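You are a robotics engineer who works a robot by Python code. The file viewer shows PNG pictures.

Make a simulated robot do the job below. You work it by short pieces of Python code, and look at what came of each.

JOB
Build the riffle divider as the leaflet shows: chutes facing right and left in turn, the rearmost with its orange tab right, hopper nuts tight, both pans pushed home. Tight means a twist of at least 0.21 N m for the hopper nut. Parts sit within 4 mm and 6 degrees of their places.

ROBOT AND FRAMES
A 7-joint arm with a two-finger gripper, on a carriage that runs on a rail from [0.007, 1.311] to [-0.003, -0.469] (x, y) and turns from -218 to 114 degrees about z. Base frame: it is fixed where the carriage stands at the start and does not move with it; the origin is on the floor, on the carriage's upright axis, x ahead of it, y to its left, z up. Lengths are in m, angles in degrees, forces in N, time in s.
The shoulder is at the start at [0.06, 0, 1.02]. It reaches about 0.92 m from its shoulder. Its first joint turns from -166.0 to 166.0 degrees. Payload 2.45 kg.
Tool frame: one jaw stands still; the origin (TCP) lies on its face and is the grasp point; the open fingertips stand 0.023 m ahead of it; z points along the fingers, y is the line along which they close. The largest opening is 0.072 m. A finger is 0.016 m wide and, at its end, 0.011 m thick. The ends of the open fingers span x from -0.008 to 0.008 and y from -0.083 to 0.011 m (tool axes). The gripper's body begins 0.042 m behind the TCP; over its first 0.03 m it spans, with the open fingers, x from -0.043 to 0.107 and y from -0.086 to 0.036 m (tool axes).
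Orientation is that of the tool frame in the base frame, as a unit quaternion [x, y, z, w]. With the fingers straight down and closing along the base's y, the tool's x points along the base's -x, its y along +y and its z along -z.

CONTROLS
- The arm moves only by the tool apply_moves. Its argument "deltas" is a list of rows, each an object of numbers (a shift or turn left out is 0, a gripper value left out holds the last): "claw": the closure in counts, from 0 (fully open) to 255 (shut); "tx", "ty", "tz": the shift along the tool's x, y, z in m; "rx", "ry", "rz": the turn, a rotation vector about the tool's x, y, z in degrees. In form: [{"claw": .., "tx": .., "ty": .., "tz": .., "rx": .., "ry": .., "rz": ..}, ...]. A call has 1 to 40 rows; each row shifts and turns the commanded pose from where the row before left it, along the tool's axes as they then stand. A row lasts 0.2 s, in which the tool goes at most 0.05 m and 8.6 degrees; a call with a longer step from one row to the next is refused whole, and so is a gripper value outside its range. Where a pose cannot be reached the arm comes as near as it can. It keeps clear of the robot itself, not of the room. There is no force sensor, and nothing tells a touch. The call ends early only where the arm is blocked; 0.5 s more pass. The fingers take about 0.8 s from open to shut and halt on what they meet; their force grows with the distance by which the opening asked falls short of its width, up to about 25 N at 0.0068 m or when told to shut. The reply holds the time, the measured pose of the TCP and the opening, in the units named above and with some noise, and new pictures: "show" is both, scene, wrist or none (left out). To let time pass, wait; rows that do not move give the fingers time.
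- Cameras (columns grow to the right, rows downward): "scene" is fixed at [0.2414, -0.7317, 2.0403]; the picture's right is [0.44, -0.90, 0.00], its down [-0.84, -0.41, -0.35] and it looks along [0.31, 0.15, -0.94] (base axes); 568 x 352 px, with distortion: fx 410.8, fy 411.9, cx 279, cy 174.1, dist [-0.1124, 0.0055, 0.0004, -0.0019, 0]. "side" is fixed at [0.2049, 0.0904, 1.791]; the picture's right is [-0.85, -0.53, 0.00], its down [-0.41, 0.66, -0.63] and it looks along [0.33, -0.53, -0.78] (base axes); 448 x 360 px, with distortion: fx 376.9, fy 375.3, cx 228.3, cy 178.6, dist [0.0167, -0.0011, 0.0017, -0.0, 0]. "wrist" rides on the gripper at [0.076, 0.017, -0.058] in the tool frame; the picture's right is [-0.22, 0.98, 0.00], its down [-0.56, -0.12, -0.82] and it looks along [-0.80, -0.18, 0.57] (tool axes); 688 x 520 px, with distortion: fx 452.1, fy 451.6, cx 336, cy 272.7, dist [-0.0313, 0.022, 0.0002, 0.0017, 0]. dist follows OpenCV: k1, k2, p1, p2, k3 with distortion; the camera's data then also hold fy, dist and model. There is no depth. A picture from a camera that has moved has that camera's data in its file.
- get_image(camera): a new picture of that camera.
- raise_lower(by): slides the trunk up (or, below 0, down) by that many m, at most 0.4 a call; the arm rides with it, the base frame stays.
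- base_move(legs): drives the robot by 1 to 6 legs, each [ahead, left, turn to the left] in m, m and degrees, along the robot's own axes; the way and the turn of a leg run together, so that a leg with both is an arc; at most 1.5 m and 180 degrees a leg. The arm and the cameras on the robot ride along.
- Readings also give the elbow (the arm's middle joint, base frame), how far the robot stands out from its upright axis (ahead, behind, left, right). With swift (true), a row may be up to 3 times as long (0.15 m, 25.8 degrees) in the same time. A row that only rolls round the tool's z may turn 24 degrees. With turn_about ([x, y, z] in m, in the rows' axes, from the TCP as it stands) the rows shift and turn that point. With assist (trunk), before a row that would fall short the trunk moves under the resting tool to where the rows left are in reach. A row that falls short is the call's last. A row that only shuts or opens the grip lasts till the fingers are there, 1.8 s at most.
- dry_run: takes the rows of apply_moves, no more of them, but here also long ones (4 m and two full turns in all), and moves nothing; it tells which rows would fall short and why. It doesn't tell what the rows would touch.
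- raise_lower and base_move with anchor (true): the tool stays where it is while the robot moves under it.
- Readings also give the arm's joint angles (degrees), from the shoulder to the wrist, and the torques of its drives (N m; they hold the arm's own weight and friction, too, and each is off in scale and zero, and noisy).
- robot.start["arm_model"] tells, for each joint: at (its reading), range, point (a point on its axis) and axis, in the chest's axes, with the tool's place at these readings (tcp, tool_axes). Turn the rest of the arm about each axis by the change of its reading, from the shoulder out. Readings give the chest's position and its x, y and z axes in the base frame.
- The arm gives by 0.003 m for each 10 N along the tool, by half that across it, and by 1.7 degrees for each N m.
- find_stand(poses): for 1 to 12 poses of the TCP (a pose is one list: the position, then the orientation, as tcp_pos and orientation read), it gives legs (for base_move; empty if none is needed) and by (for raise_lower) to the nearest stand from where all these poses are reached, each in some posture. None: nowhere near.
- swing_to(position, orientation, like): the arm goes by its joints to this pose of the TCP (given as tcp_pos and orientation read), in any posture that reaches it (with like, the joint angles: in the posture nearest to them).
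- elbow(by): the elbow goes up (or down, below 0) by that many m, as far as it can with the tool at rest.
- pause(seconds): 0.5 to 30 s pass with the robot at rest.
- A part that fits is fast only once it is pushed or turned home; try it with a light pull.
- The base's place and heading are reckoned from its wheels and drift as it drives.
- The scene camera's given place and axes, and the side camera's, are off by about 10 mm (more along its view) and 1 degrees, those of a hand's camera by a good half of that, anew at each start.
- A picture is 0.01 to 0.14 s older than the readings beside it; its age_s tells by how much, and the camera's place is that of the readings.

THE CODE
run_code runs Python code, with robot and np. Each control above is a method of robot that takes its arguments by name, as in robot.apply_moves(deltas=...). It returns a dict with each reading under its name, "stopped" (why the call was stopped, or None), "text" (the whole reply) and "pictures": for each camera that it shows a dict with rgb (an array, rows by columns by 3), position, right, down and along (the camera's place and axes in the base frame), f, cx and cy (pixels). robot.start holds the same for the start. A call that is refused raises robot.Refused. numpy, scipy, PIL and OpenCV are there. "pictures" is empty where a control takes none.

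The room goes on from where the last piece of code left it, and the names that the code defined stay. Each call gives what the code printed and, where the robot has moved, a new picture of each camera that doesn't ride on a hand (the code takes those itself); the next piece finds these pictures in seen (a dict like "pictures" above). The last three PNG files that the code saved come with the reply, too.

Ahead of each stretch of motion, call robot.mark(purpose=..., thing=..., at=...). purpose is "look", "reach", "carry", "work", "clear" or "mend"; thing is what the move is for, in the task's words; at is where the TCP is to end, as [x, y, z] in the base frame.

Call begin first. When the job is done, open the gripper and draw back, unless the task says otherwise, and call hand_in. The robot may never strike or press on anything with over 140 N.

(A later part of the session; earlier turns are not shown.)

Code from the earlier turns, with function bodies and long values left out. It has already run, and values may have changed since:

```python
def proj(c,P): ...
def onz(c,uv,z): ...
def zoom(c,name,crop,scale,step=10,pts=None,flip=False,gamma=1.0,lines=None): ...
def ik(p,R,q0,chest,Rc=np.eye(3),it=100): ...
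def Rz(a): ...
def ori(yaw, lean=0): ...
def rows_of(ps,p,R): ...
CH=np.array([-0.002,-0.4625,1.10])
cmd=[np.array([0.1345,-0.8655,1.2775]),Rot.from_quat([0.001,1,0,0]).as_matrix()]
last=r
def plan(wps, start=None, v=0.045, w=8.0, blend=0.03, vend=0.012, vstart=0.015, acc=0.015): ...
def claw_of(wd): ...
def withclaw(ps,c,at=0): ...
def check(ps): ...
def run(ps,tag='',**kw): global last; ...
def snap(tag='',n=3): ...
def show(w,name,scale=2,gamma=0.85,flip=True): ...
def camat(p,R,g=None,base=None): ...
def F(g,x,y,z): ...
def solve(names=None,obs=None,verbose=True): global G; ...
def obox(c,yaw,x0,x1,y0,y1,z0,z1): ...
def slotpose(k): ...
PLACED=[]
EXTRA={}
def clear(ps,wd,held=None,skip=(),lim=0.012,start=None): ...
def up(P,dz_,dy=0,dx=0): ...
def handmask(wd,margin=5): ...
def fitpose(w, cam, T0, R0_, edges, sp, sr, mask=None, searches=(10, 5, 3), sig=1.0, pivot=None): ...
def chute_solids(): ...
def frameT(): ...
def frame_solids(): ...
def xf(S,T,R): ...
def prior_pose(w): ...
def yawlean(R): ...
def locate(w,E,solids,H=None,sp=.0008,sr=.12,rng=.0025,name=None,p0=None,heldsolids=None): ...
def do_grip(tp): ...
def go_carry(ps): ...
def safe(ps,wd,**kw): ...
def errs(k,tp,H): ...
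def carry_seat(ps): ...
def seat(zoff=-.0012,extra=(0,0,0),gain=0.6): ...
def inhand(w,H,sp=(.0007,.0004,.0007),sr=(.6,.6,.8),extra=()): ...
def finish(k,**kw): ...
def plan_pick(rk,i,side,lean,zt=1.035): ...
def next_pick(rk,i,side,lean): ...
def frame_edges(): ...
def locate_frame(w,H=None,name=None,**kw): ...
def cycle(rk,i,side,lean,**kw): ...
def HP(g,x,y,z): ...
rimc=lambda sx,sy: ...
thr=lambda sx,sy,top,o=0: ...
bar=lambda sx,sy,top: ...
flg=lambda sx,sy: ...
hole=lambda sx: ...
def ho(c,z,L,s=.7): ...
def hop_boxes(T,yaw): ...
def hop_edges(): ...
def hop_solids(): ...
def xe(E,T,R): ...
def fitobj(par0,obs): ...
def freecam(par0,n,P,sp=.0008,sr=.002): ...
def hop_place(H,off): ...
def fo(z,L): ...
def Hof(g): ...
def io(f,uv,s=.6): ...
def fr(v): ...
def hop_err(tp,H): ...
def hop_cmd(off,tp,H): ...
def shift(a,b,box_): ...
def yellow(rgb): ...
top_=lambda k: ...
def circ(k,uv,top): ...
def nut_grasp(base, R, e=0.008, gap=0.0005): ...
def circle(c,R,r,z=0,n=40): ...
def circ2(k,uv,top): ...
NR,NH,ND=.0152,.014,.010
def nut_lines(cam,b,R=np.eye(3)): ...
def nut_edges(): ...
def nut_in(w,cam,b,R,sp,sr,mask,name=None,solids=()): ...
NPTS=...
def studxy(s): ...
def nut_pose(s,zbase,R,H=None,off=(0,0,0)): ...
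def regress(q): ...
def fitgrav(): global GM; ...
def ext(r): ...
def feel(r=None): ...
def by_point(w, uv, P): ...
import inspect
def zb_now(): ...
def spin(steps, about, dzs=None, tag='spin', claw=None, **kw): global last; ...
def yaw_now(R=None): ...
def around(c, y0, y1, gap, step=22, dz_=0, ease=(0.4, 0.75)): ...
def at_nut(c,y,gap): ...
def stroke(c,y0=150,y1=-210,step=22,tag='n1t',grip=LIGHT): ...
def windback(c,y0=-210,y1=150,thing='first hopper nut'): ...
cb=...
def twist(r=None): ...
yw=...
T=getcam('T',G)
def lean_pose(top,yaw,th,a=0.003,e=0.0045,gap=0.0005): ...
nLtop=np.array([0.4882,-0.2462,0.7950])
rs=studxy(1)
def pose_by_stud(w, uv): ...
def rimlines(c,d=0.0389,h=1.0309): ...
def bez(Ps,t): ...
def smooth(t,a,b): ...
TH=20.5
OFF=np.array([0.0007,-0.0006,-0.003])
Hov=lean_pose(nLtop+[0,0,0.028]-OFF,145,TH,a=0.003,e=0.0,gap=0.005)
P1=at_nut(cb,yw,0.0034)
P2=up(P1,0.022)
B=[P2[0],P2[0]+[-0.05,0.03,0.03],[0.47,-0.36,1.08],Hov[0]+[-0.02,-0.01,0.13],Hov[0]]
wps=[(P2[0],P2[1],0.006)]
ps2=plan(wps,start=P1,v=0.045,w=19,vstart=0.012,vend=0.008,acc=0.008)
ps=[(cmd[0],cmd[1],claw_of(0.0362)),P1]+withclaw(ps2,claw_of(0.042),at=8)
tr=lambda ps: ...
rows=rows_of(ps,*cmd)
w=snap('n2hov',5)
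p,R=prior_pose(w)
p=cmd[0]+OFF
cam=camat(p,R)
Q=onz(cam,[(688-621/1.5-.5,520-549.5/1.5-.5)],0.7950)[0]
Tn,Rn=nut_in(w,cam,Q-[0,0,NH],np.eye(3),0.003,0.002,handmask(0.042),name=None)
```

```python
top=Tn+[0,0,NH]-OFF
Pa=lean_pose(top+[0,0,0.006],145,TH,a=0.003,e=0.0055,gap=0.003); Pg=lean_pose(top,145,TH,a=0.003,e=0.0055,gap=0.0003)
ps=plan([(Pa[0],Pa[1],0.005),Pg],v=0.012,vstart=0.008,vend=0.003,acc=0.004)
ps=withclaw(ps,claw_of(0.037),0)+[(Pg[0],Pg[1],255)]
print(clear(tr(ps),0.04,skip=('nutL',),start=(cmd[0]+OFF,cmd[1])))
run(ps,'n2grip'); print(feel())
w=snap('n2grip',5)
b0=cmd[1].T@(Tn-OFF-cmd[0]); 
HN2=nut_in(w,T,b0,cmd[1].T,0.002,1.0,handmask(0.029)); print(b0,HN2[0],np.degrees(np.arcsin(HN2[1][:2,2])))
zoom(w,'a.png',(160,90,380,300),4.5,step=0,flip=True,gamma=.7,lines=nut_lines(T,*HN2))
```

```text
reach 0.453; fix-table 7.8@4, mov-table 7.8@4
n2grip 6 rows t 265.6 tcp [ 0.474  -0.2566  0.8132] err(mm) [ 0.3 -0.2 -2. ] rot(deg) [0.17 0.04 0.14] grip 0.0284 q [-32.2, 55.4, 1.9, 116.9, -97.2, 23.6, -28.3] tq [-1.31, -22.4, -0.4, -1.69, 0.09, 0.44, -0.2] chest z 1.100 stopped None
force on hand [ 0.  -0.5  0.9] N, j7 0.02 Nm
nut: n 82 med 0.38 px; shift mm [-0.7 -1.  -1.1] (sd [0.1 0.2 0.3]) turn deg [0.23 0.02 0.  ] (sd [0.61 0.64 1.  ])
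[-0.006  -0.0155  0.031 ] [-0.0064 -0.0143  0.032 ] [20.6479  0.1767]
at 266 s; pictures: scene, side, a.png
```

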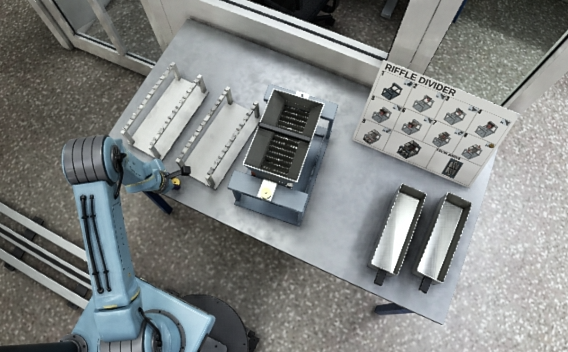

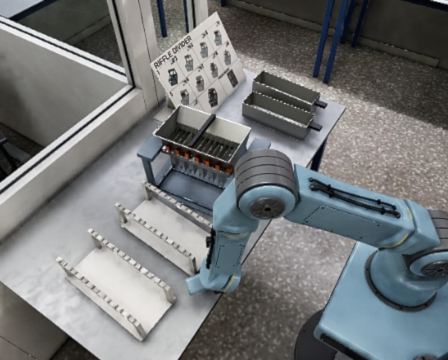

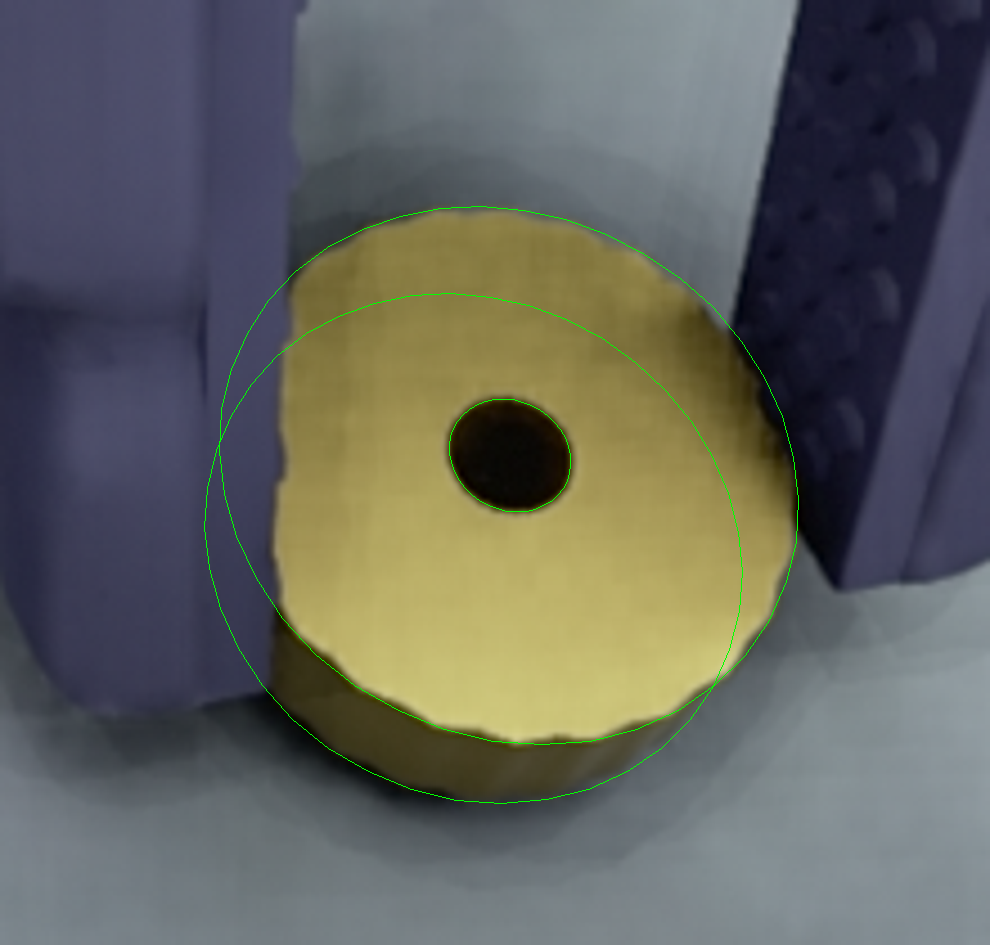

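```python
EXTRA.pop('nutL',None)
HN2=(np.array([-0.0064,-0.0143,0.032]),cmd[1].T)
NP2=NPTS@HN2[1].T+HN2[0]
OFF=np.array([0.0007,-0.0006,-0.002])
def n2pose(base,yaw,th=TH): R=ori(yaw,-th); return np.array(base,float)-OFF-R@HN2[0],R
b_now=cmd[0]+cmd[1]@HN2[0]+OFF; print(b_now)
hb=rs+[0,0,G['zs']+0.012]
B=[b_now+[0,0,0.02],b_now+[-0.02,0,0.20],[0.60,-0.30,1.06],[0.85,-0.36,1.05],hb+[-0.002,0.05,0.012],hb]
wps=[n2pose(b_now+[0,0,0.02],145)+(0.01,)]
for t in np.linspace(0,1,21)[1:]: wps.append(n2pose(bez(B,t),145+24*smooth(t,0.2,0.95))+(0.02,))
ps=plan(wps,v=0.045,w=8,vstart=0.008,vend=0.006,acc=0.008)
print(len(ps),clear(tr(ps),0.0284,held=NP2,skip=('table',),lim=0.025,start=(cmd[0]+OFF,cmd[1])))
print(check(ps))
ps3=ps+[n2pose(rs+[0,0,0.971],169),n2pose(rs+[0,0,0.971],150)]
print(clear(tr(ps3[-2:]),0.0284,held=NP2,skip=('stud',),lim=0.012,start=tr(ps)[-1])); print(check(ps3))
```

```text
[ 0.4869 -0.2483  0.781 ]
19 reach 0.731; fix-hopend1 3.4@14, fix-hopside1 4.4@14, held-hopend1 8.7@14, held-hopside1 9.5@14, held-stud1 12.3@18, mov-rackB1 20.3@4, cam-rackB0 21.4@0, held-rackB1 22.0@4
would fall short: row 16, 17 (row 16: joint 7 at its end (1 is at the shoulder); short by 0.017 m and 1.0 degrees; another posture of the arm reaches the last pose; with assist the robot looks for a place from which the rows are in reach)
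reach 0.730; fix-hopend1 2.6@1, housing-hopend1 3.6@0, held-hopfl1 5.8@0, wrist-hopside1 7.7@1, held-bar1 8.9@0, wrist-hopend1 10.4@1, housing-hopside-1 10.9@0
would fall short: row 16, 17, 18, 19, 20, 21 (row 16: joint 7 at its end (1 is at the shoulder); short by 0.017 m and 1.0 degrees; another posture of the arm reaches the last pose; with assist the robot looks for a place from which the rows are in reach)
at 266 s; pictures: scene, side
```

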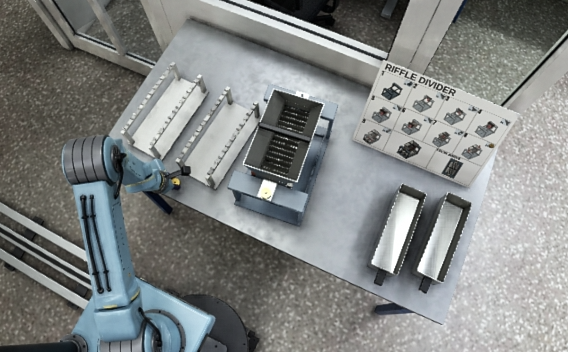

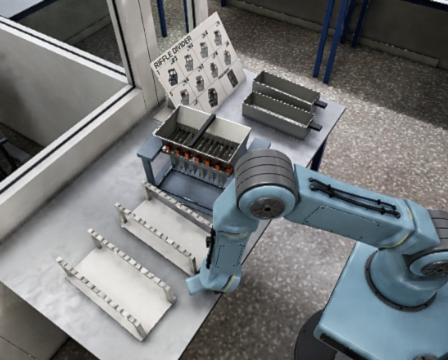

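```python
def mk(ye):
    B=[b_now+[0,0,0.02],b_now+[-0.02,0,0.20],[0.60,-0.28,1.06],[0.87,-0.30,1.06],hb+[-0.001,0.10,0.022],hb+[0,0.03,0.012],hb]
    wps=[n2pose(b_now+[0,0,0.02],145)+(0.01,)]
    for t in np.linspace(0,1,25)[1:]: wps.append(n2pose(bez(B,t),145+(ye-145)*smooth(t,0.3,1.0))+(0.02,))
    return plan(wps,v=0.045,w=8,vstart=0.008,vend=0.006,acc=0.008)
for ye in (166,164,162,158):
    ps=mk(ye); ps3=ps+[n2pose(rs+[0,0,0.985],ye),n2pose(rs+[0,0,0.971],ye),n2pose(rs+[0,0,0.971],156),n2pose(rs+[0,0,0.971],150)]
    print(ye,len(ps),clear(tr(ps),0.0284,held=NP2,skip=('table',),lim=0.025,start=(cmd[0]+OFF,cmd[1]))); print('   ',check(ps3))
q=np.array(last['joint angles'],float)
for e in mk(162):
    q,err=ik(e[0],e[1],q,CH); print(np.round(q),round(err,4),np.round(e[0],3))
```

```text
166 20 reach 0.731; held-stud1 12.3@19, fix-hopend1 15.3@19, fix-hopside1 19.7@15, mov-rackB1 20.2@4, cam-rackB0 21.4@0, fix-stud1 22.5@19, held-rackB1 22.6@4, mov-stud1 23.1@19
    would fall short: row 17, 18, 19, 20, 21, 22 (row 17: joint 7 at its end (1 is at the shoulder); short by 0.013 m and 1.0 degrees; another posture of the arm reaches the last pose; with assist the robot looks for a place from which the rows are in reach)
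164 20 reach 0.731; held-stud1 12.3@19, fix-hopend1 14.7@19, fix-hopside1 19.3@15, mov-rackB1 20.2@4, cam-rackB0 21.4@0, fix-stud1 22.6@19, held-rackB1 22.6@4, mov-stud1 23.1@19
    would fall short: row 17, 18 (row 17: joint 7 at its end (1 is at the shoulder); short by 0.008 m and 1.0 degrees; another posture of the arm reaches the last pose; with assist the robot looks for a place from which the rows are in reach)
162 20 reach 0.731; held-stud1 12.3@19, fix-hopend1 14.0@19, fix-hopside1 18.9@15, mov-rackB1 20.2@4, cam-rackB0 21.4@0, fix-stud1 22.6@19, held-rackB1 22.6@4, mov-stud1 23.1@19
    would fall short: row 18 (row 18: joint 7 at its end (1 is at the shoulder); short by 0.022 m and 1.0 degrees; another posture of the arm reaches the last pose; with assist the robot looks for a place from which the rows are in reach)
158 20 reach 0.731; held-stud1 12.3@19, fix-hopend1 12.7@19, fix-hopside1 18.1@15, mov-rackB1 20.2@4, cam-rackB0 21.4@0, fix-stud1 22.6@19, held-rackB1 22.7@4, mov-stud1 23.0@19
    every row is in reach
[-32.  54.   2. 117. -94.  24. -32.] 0.0 [ 0.474 -0.256  0.824]
[-31.  51.   3. 118. -90.  25. -36.] 0.0 [ 0.474 -0.257  0.841]
[-30.  48.   4. 119. -85.  26. -42.] 0.0 [ 0.473 -0.257  0.865]
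[-28.  44.   7. 120. -79.  29. -51.] 0.0 [ 0.476 -0.258  0.896]
[-24.  40.  11. 118. -72.  33. -63.] 0.0 [ 0.487 -0.261  0.933]
[-19.  37.  14. 115. -66.  39. -75.] 0.0 [ 0.509 -0.266  0.97 ]
[-15.  36.  17. 109. -62.  44. -86.] 0.0 [ 0.539 -0.274  1.   ]
[-12.  37.  19. 102. -59.  49. -96.] 0.0 [ 0.574 -0.282  1.024]
[  -9.   39.   20.   95.  -58.   53. -105.] 0.0 [ 0.612 -0.293  1.041]
[  -7.   42.   20.   86.  -57.   58. -113.] 0.0 [ 0.652 -0.307  1.054]
[  -5.   45.   21.   77.  -56.   62. -122.] 0.0 [ 0.691 -0.323  1.062]
[  -4.   50.   21.   68.  -56.   66. -131.] 0.0 [ 0.729 -0.343  1.067]
[  -2.   54.   21.   57.  -56.   70. -140.] 0.0 [ 0.765 -0.367  1.068]
[  -0.   60.   22.   46.  -56.   74. -151.] 0.0 [ 0.796 -0.397  1.065]
[   2.   65.   23.   36.  -56.   77. -161.] 0.0 [ 0.82  -0.432  1.059]
[   4.   69.   23.   29.  -55.   79. -170.] 0.0 [ 0.833 -0.467  1.052]
[   8.   72.   38.   26.  -70.   82. -172.] 0.0099 [ 0.838 -0.495  1.045]
[  11.   74.   51.   25.  -83.   85. -172.] 0.0231 [ 0.839 -0.517  1.039]
[  13.   76.   57.   24.  -88.   85. -172.] 0.0318 [ 0.839 -0.532  1.035]
[  14.   76.   59.   24.  -90.   86. -172.] 0.0356 [ 0.839 -0.539  1.033]
at 266 s; pictures: scene, side
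```

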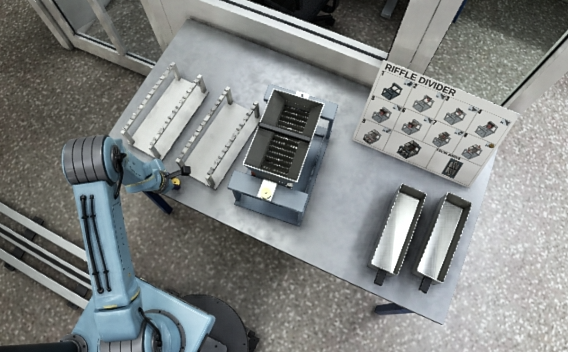

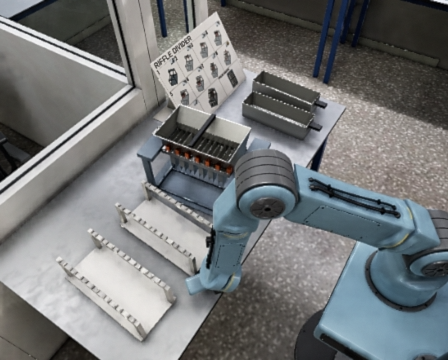

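```python
YE=157; ps=mk(YE); print(check(ps))
robot.mark(purpose='carry',thing='second hopper nut',at=[float(x) for x in n2pose(rs+[0,0,0.971],YE)[0]])
run(ps,'n2carry'); print(feel()); print(last['text'])
w=snap('n2over',5); show(w,'w.png',scale=1.5)
```

```text
every row is in reach
n2carry 20 rows t 270.5 tcp [ 0.8377 -0.5391  1.0294] err(mm) [-0.7 -0.6 -3.2] rot(deg) [ 0.21 -0.35  0.07] grip 0.0284 q [13.3, 75.5, 55.3, 25.4, -87.9, 84.8, -172.5] tq [-1.41, -31.11, 3.12, -4.66, 0.14, -0.42, -0.25] chest z 1.100 stopped None
force on hand [-0.3  0.1 -0. ] N, j7 -0.03 Nm
time: 270.5
tcp_pos: [0.8377, -0.5391, 1.0294]
orientation: [0.964, -0.196, 0.177, 0.033]
grip_width: 0.0284
joint angles: [13.3, 75.5, 55.3, 25.4, -87.9, 84.8, -172.5]
joint torques: [-1.41, -31.11, 3.12, -4.66, 0.14, -0.42, -0.25]
elbow: [0.4501, -0.5236, 1.1814]
joints allow a turn about the tool's z of: [360.0, 0.0]
trunk travel left (down, up): [-0.583, 0.007]
robot x, y, heading: [0.0004, -0.4595, -0.2]
stands out: [0.905, 0.228, 1.983, 0.218]
chest position: [-0.0017, -0.462, 1.0999]
chest axes: [[1.0, -0.003, 0.0], [0.003, 1.0, 0.0], [0.0, 0.0, 1.0]]
at 270 s; pictures: scene, side, w.png
```

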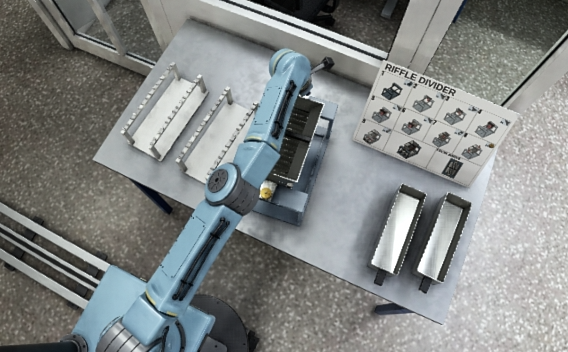

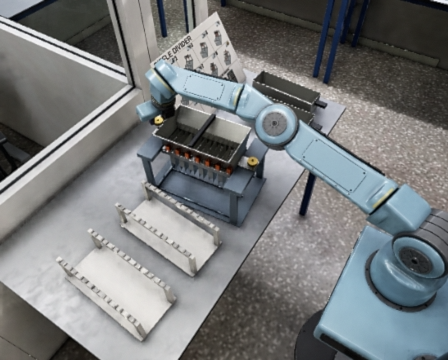

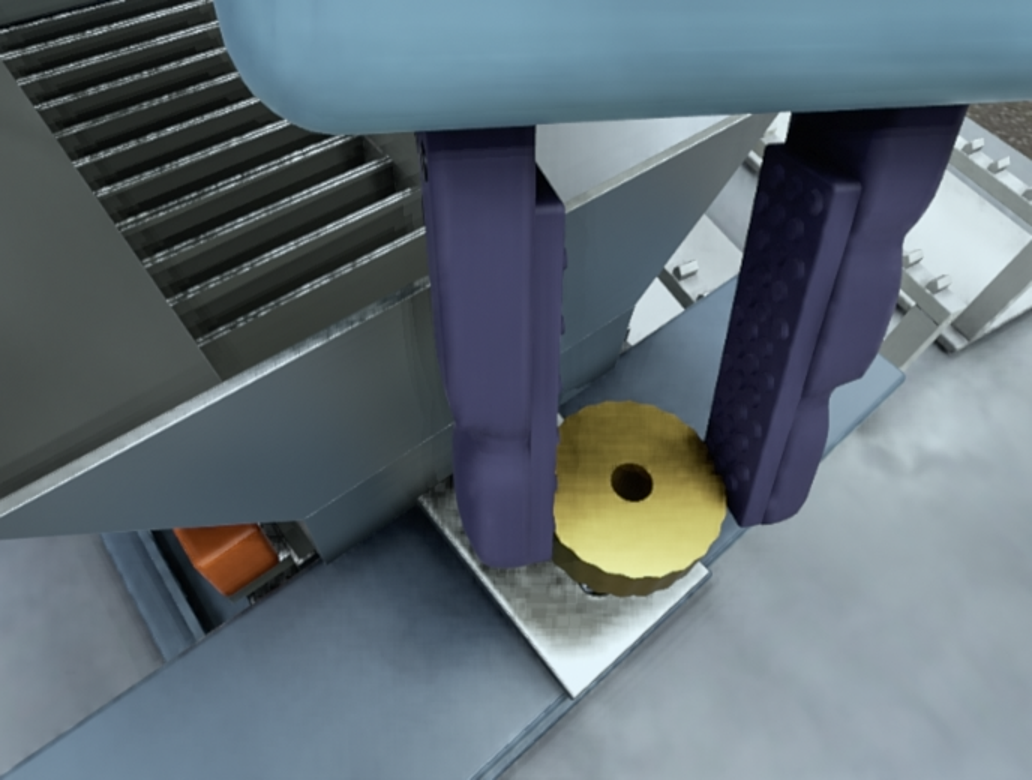

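```python
print({k:round(float(G[k]),4) for k in ('xi','xo','hw','ztop','cbt','xs','zs')})
p,R=prior_pose(w); p=cmd[0]+np.array([0,-0.0006,-0.0028]); cam=camat(p,R)
def rear_lines(cam):
    L=[]; g=G
    seg=lambda a,b:proj(cam,np.array([F(g,*(np.array(a)*(1-t)+np.array(b)*t)) for t in np.linspace(0,1,15)]))
    L+=[seg((g['xo'],-g['hw'],g['ztop']),(g['xo'],g['hw'],g['ztop'])),seg((g['xi'],-g['hw'],g['ztop']),(g['xi'],g['hw'],g['ztop'])),seg((g['xi'],g['hw'],g['ztop']),(g['xo'],g['hw'],g['ztop']))]
    L+=[seg((0.1208,-.075,1.032),(0.1208,.075,1.032))]
    for z in (0.965,g['zs']-0.0012): L.append(proj(cam,circle(rs+[0,0,z],np.eye(3),0.003)))
    return L
zoom(w,'a.png',(0,0,688,520),1.6,step=0,flip=True,gamma=.7,lines=rear_lines(cam)+nut_lines(T,*HN2))
zoom(w,'b.png',(200,40,420,220),5,step=10,flip=True,gamma=.9,lines=rear_lines(cam))
```

```text
{'xi': 0.1206, 'xo': 0.1737, 'hw': 0.1091, 'ztop': 0.9621, 'cbt': 0.0152, 'xs': 0.1603, 'zs': 0.9864}
at 270 s; pictures: a.png, b.png
```

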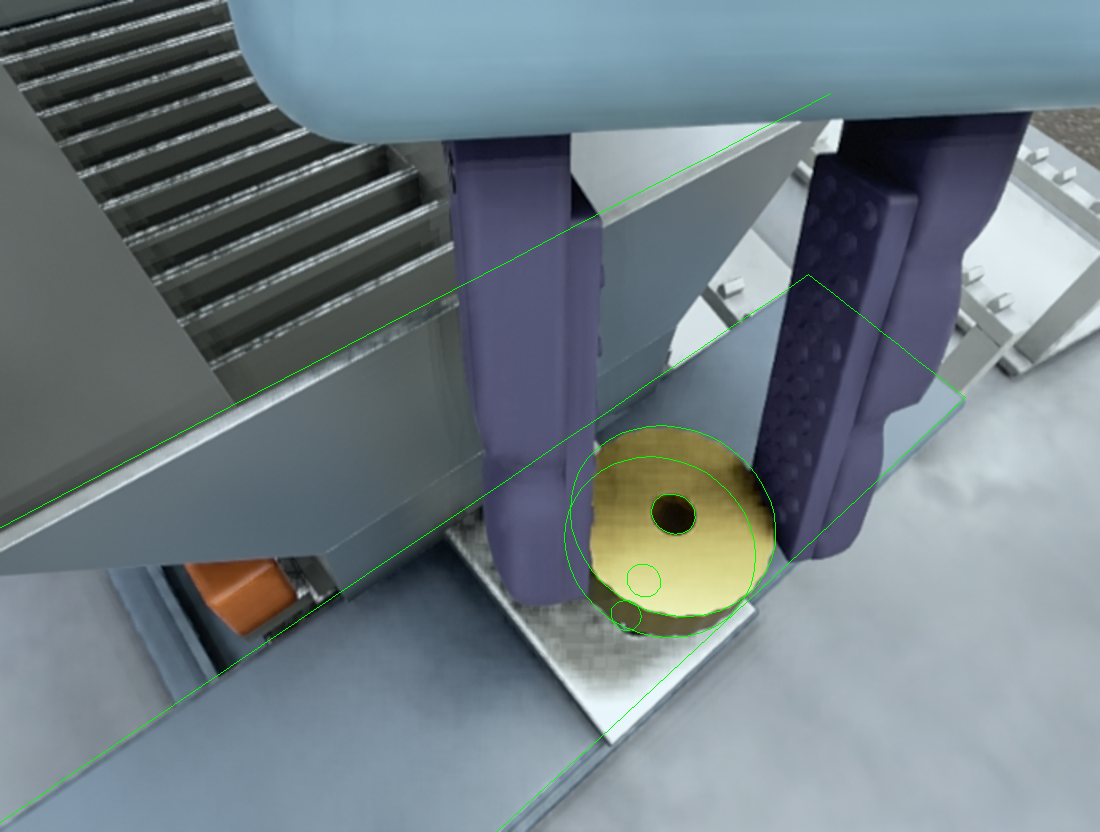

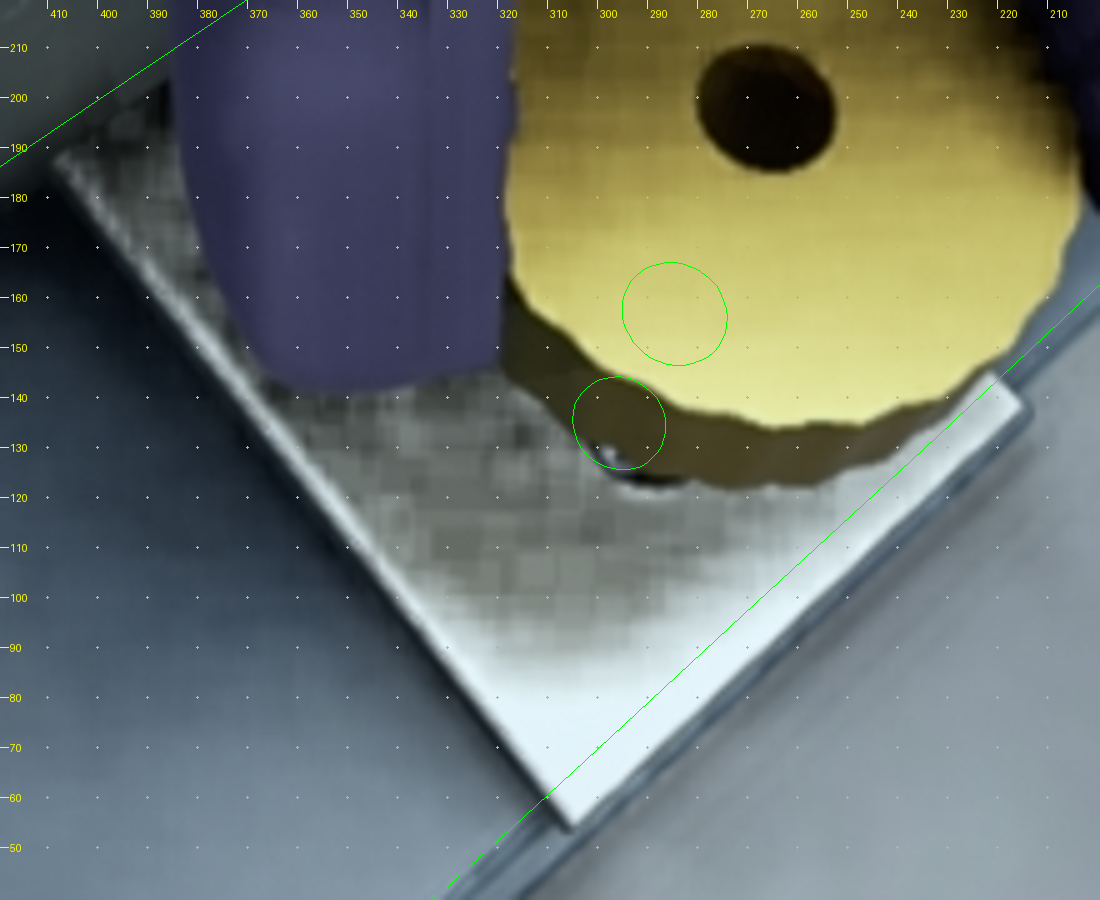

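```python
def hopsolids():
    A=np.array([F(G,sx*.124,sy*hw,z) for sx in(-1,1) for sy in(-1,1) for hw,z in((.077,1.033),(.046,.978))])
    B_=np.array([F(G,sx*.124,sy*.046,z) for sx in(-1,1) for sy in(-1,1) for z in(.96,.98)])
    C_=np.array([F(G,sx*.177,sy*.022,z) for sx in(-1,1) for sy in(-1,1) for z in(.961,.967)])
    return [A,B_,C_]
def allsolids():
    S=frame_solids()
    for k in PLACED:
        T_,ps_=slotpose(k); S+=xf(chute_solids(),T_,Rz(ps_))
    return S+hopsolids()
nutsolid=[np.concatenate([circle(np.zeros(3),np.eye(3),NR,z,24) for z in(0,NH)])]
pt,Rt=locate(w,frame_edges(),allsolids(),H=HN2,heldsolids=nutsolid,p0=(p,R),sp=(.001,.001,.0007),sr=.2,name='a.png')
cam=camat(pt,Rt); zoom(w,'b.png',(260,100,340,170),12,step=10,flip=True,gamma=.7,lines=rear_lines(cam))
fl_=onz(cam,[(304.5,54.5),(215.3,138.3),(407.5,188.5)],0.965); Tf,Rf=frameT(); print(np.round((fl_-Tf)@Rf,4))
nb=pt+Rt@HN2[0]; print('nut base-stud',np.round((nb-rs)*1000,1), np.degrees((Rt@HN2[1])[:2,2]))
```

```text
locate: n 29/29 med 0.43 px, from prior mm [-0.2  0.   0.1] (sd [0.3 1.  0.5]); true-cmd mm [-0.2 -0.6 -2.7] deg [ 0.22 -0.39  0.06]
[[ 0.1759 -0.0179  0.965 ]
 [ 0.1759  0.0216  0.965 ]
 [ 0.1233 -0.0173  0.965 ]]
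nut base-stud [ -0.7   0.2 997.8] [-0.3896 -0.2169]
at 270 s; pictures: a.png, b.png
```

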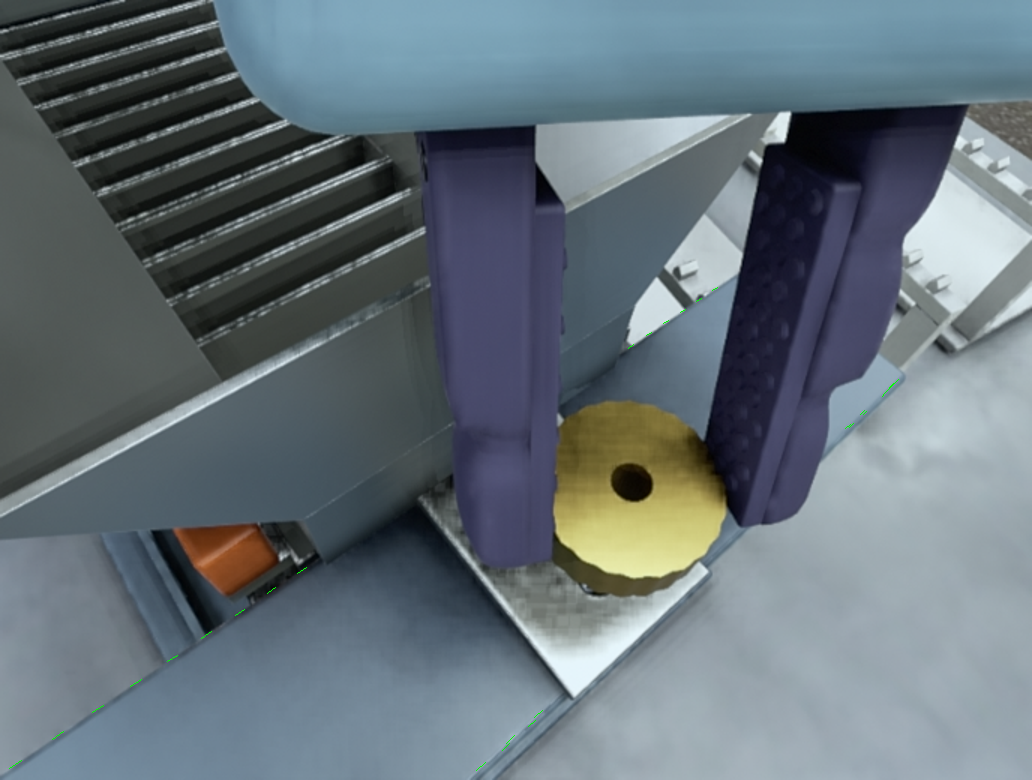

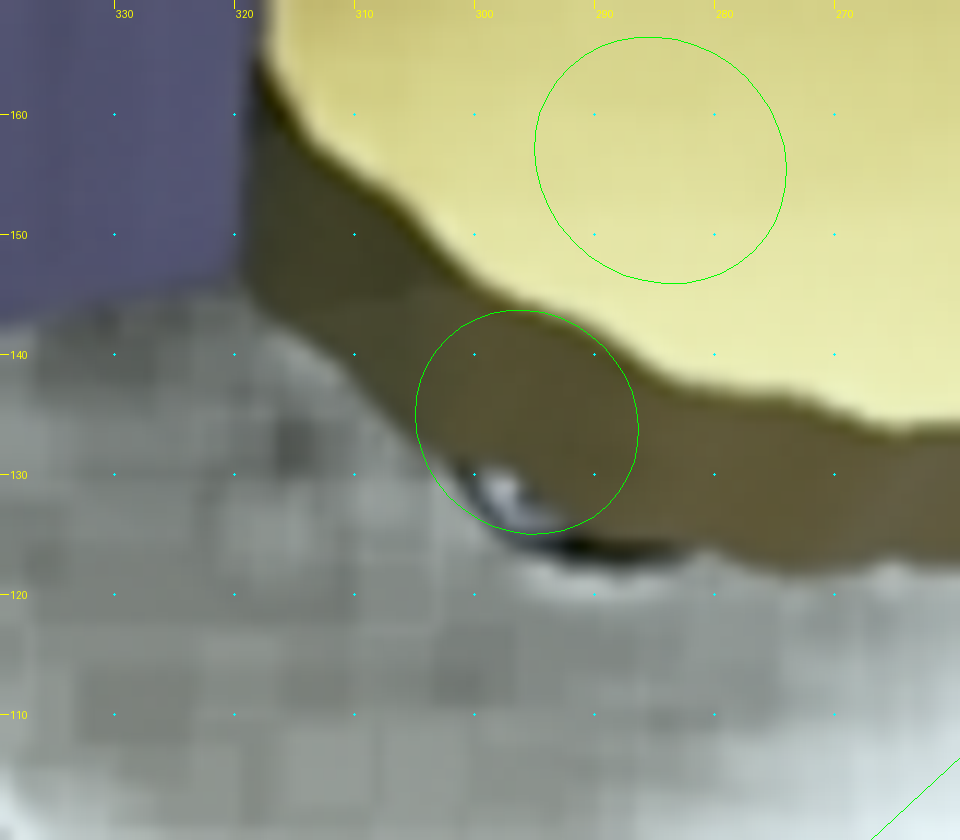

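```python
zoom(w,'a.png',(380,140,688,360),3.5,step=20,flip=True,gamma=.8)
zoom(w,'b.png',(150,340,340,460),5,step=20,flip=True,gamma=.8)
```

```text
at 270 s; pictures: a.png, b.png
```

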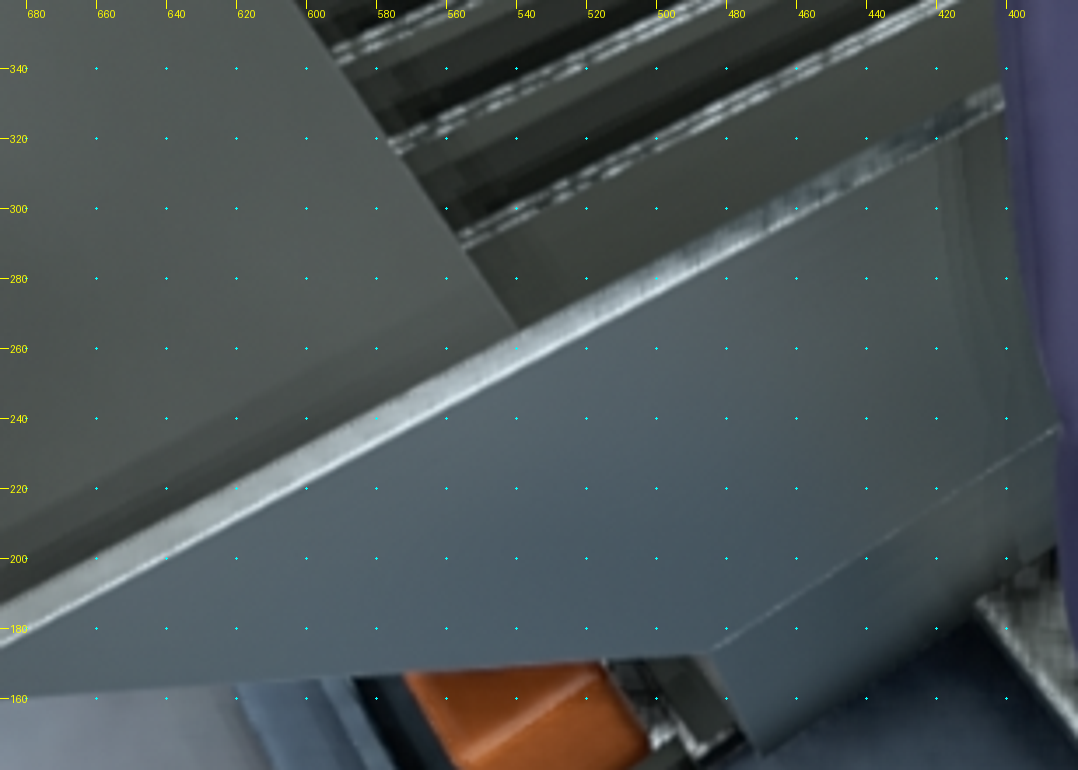

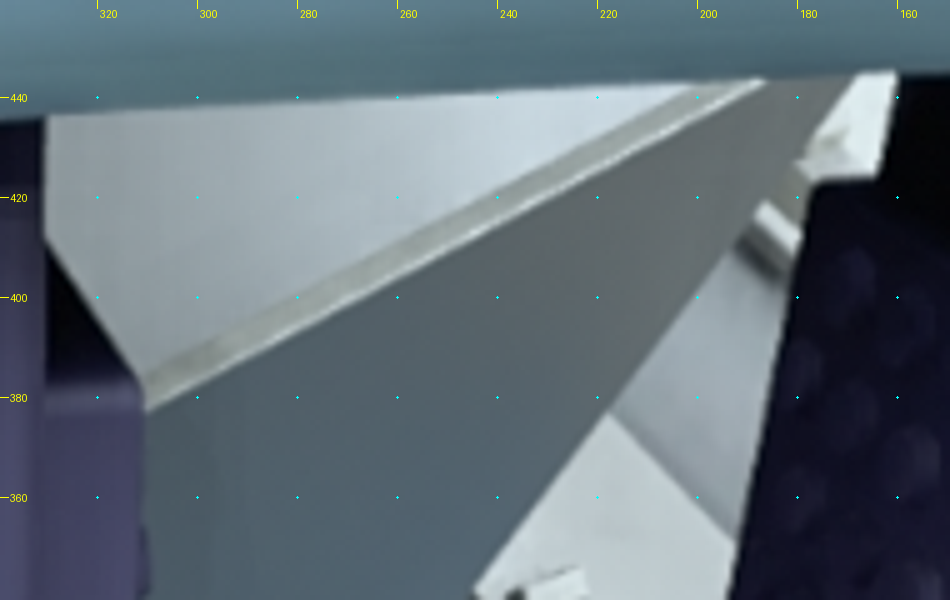

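```python
for z in (1.031,1.032):
    print(z,np.round((onz(cam,[(680,178.5),(540,257.5),(402,329),(310,377.8),(188,443)],z)-Tf)@Rf,4)[:,:2].tolist())
print('foot',np.round((onz(cam,[(469.5,143.5)],0.9621)-Tf)@Rf,4))
fy_=np.degrees(G['fyaw'])
EXTRA['hopend1']=obox(Tf,fy_,0.1214,0.1230,-.074,.076,.962,1.032)
OFF=nb-(cmd[0]+cmd[1]@HN2[0])+[0,-0.0003,0]; print(OFF)
for y in (157,152,147):
    for z in (0.9712,0.967):
        P=n2pose(rs+[0,0,z],y); P=(P[0]+OFF,P[1]); print(y,z,clear([P],0.0284,skip=('stud','hopfl'),start=P))
```

```text
1.031 [[0.1225, -0.0685], [0.1217, -0.0431], [0.1223, -0.0112], [0.1224, 0.0161], [0.1223, 0.0641]]
1.032 [[0.1232, -0.0682], [0.1224, -0.0431], [0.123, -0.0117], [0.1231, 0.0152], [0.1231, 0.0626]]
foot [[ 0.1229 -0.0411  0.9621]]
[ 0.     -0.0007 -0.0026]
157 0.9712 reach 0.728; fix-hopend1 2.1@0, housing-hopend1 3.8@0, wrist-hopside1 10.0@0
157 0.967 reach 0.728; housing-hopend1 -0.4@0, fix-hopend1 0.8@0, wrist-hopside1 7.1@0, wrist-hopend1 9.6@0
152 0.9712 reach 0.729; fix-hopend1 1.2@0, housing-hopend1 3.8@0, wrist-hopside1 8.0@0
152 0.967 reach 0.729; housing-hopend1 -0.2@0, fix-hopend1 0.2@0, wrist-hopside1 4.0@0, wrist-hopend1 8.2@0
147 0.9712 reach 0.731; fix-hopend1 0.8@0, housing-hopend1 3.8@0, wrist-hopside1 7.9@0, wrist-hopend1 10.6@0
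147 0.967 reach 0.730; fix-hopend1 0.2@0, housing-hopend1 0.9@0, wrist-hopside1 3.7@0, wrist-hopend1 6.9@0
at 270 s; pictures: none, as the robot has not moved
```

```python
P=n2pose(rs+[0,0,G['zs']-0.002],YE); Pm=n2pose(rs+[0,0,G['zs']+0.006],YE)
run(plan([Pm+(0.003,),P],v=0.006,vstart=.004,vend=.002,acc=.002),'n2on'); print(feel())
ok=np.linalg.norm(ext(last)[0])<3
if ok:
    run(plan([n2pose(rs+[0,0,0.975],YE)],v=0.005,vstart=.004,vend=.003,acc=.002),'n2dn'); print(feel())
w=snap('n2on'); show(w,'w.png',scale=1.5)
```

```text
n2on 4 rows t 271.6 tcp [ 0.8387 -0.5388  1.0158] err(mm) [-0.4 -0.4 -3.4] rot(deg) [ 0.21 -0.24  0.18] grip 0.0284 q [13.4, 76.6, 55.1, 25.7, -87.6, 83.5, -171.7] tq [-1.24, -30.99, 3.11, -4.99, -0.02, -0.65, -0.23] chest z 1.100 stopped None
force on hand [-2.   0.6  0.3] N, j7 -0.01 Nm
n2dn 3 rows t 272.5 tcp [ 0.8389 -0.5385  1.0052] err(mm) [-0.2 -0.1 -4.6] rot(deg) [ 0.21 -0.24  0.18] grip 0.0284 q [14.0, 76.9, 55.0, 27.5, -87.5, 81.9, -170.0] tq [-1.25, -31.19, 3.58, -4.49, 0.01, -0.43, -0.23] chest z 1.100 stopped None
force on hand [-0.3  0.3 -0.2] N, j7 -0.01 Nm
at 273 s; pictures: scene, side, w.png
```

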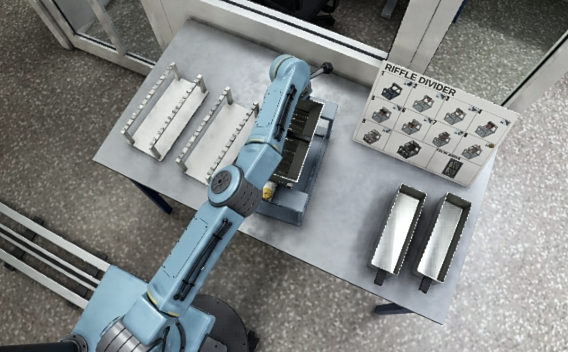

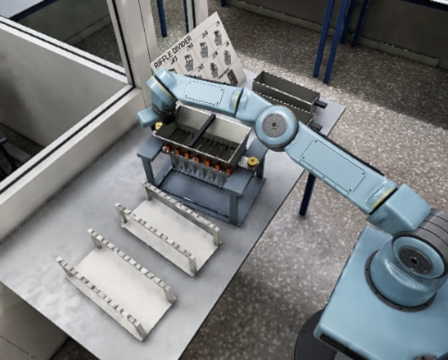

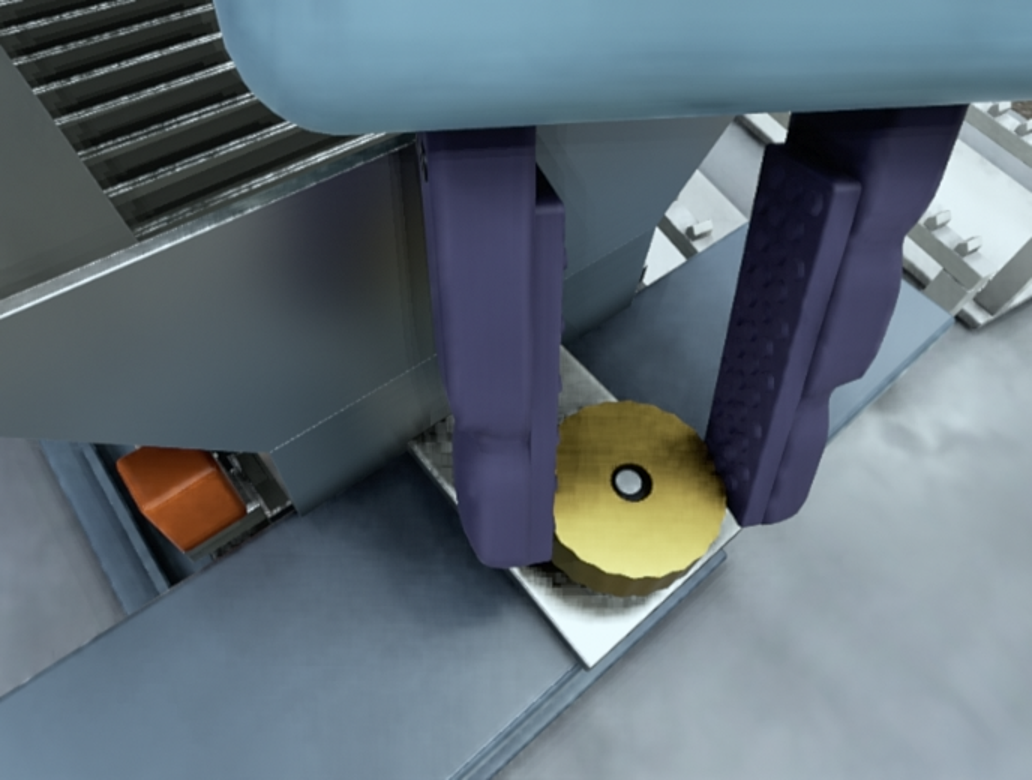

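```python
zoom(w,'a.png',(240,175,295,225),18,step=5,flip=True,gamma=.8,lines=[proj(T,circle(HN2[0]+HN2[1]@[0,0,NH+h],HN2[1],r_)) for h,r_ in((0,.0032),(0,.002),(-.002,.002))])
for h in (-.002,-.001,0,.001): print(h,proj(T,[HN2[0]+HN2[1]@[0,0,NH+h]]))
```

```text
-0.002 [[267.7551 194.8515]]
-0.001 [[266.9133 196.6328]]
0 [[266.0586 198.442 ]]
0.001 [[265.1905 200.2796]]
at 273 s; pictures: a.png
```

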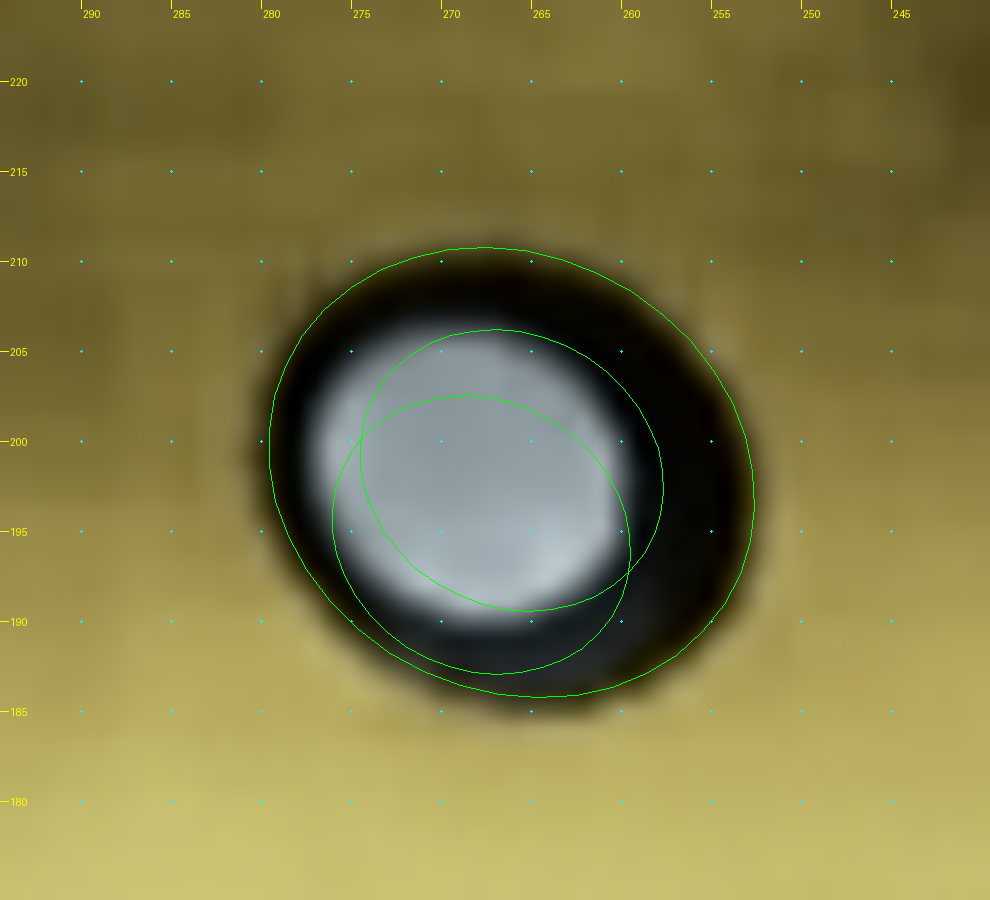

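```python
run([n2pose(rs+[0,0,0.9733],YE),n2pose(rs+[0,0,0.972],YE)],'n2dn'); print(feel())
w=snap('n2dn'); zoom(w,'a.png',(240,175,295,225),18,step=5,flip=True,gamma=.8)
print(np.round(ext(last)[1],2))
```

```text
n2dn 2 rows t 273.2 tcp [ 0.8384 -0.5392  1.0027] err(mm) [-0.7 -0.8 -4.1] rot(deg) [ 0.03 -0.09  0.03] grip 0.0284 q [13.7, 77.1, 54.8, 27.0, -87.4, 82.0, -170.3] tq [-2.34, -31.36, 4.0, -4.33, 0.16, -1.25, -0.11] chest z 1.100 stopped None
force on hand [-5.5 -1.   0.5] N, j7 0.11 Nm
[-1.14 -0.3   0.44  0.03  0.03 -0.84  0.11]
at 273 s; pictures: scene, side, a.png
```

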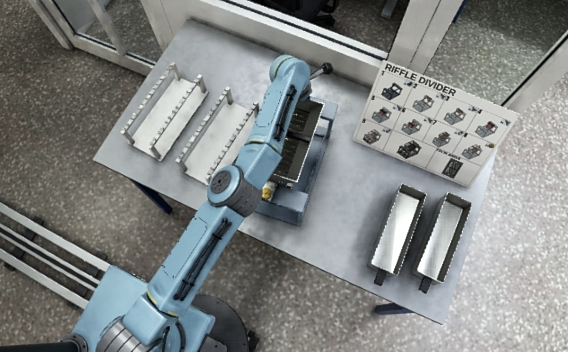

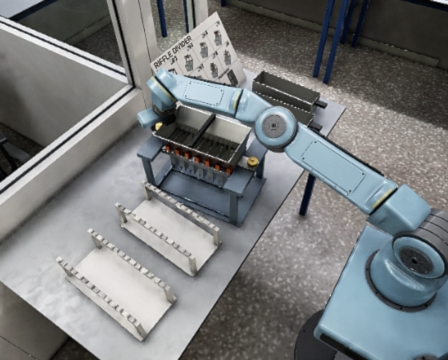

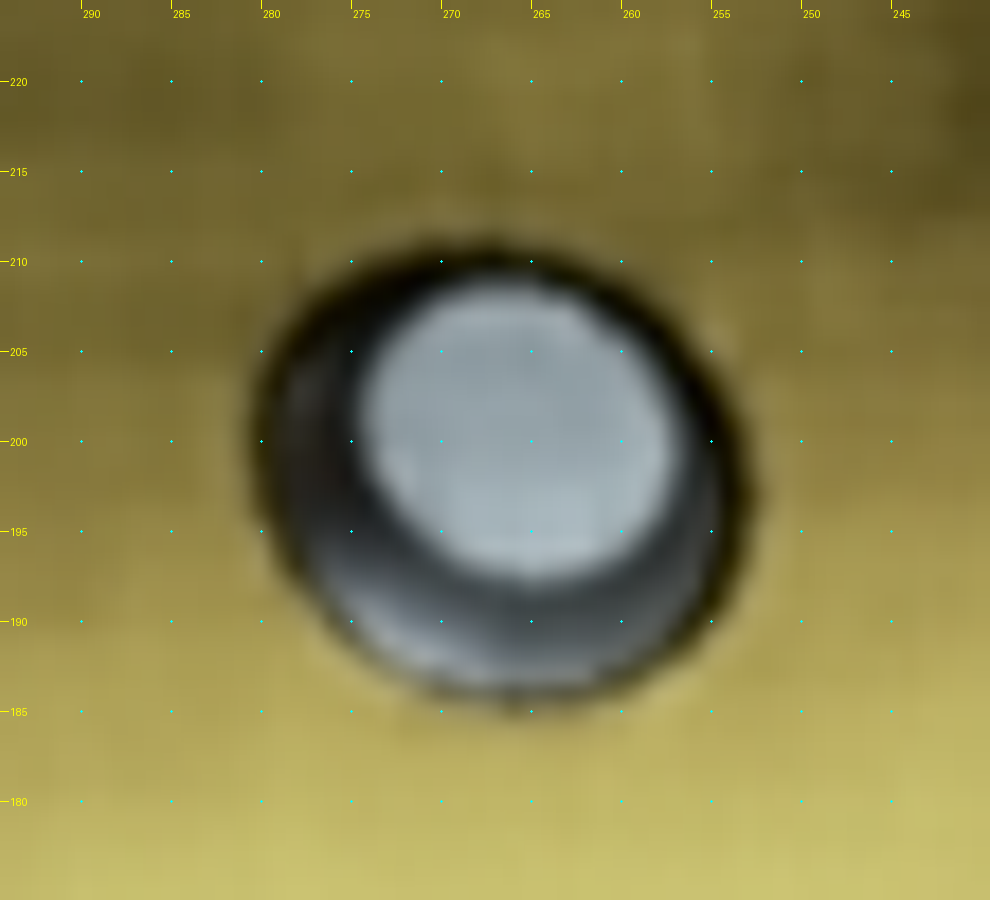

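```python
bz=rs+[-0.0003,0,0.9708]
robot.mark(purpose='work',thing='second hopper nut',at=[float(x) for x in n2pose(bz,148)[0]])
run([n2pose(bz,156),n2pose(bz,152),n2pose(bz,148)],'n2start'); print(feel()); print(np.round(ext(last)[1],2))
w=snap('n2start',5); zoom(w,'a.png',(240,175,295,225),18,step=5,flip=True,gamma=.8); show(w,'w.png',scale=1.5)
```

```text
n2start 3 rows t 274.1 tcp [ 0.8362 -0.5362  1.0038] err(mm) [-0.9  0.4 -1.8] rot(deg) [0.16 0.12 0.67] grip 0.0284 q [11.5, 77.6, 52.2, 23.8, -88.2, 85.0, -163.9] tq [-2.02, -28.81, 3.17, -3.8, 0.26, -0.44, -0.17] chest z 1.100 stopped None
force on hand [-1.9 -0.7  3.5] N, j7 0.05 Nm
[-0.82  2.59  0.12  0.8   0.18 -0.03  0.05]
at 274 s; pictures: scene, side, a.png, w.png
```

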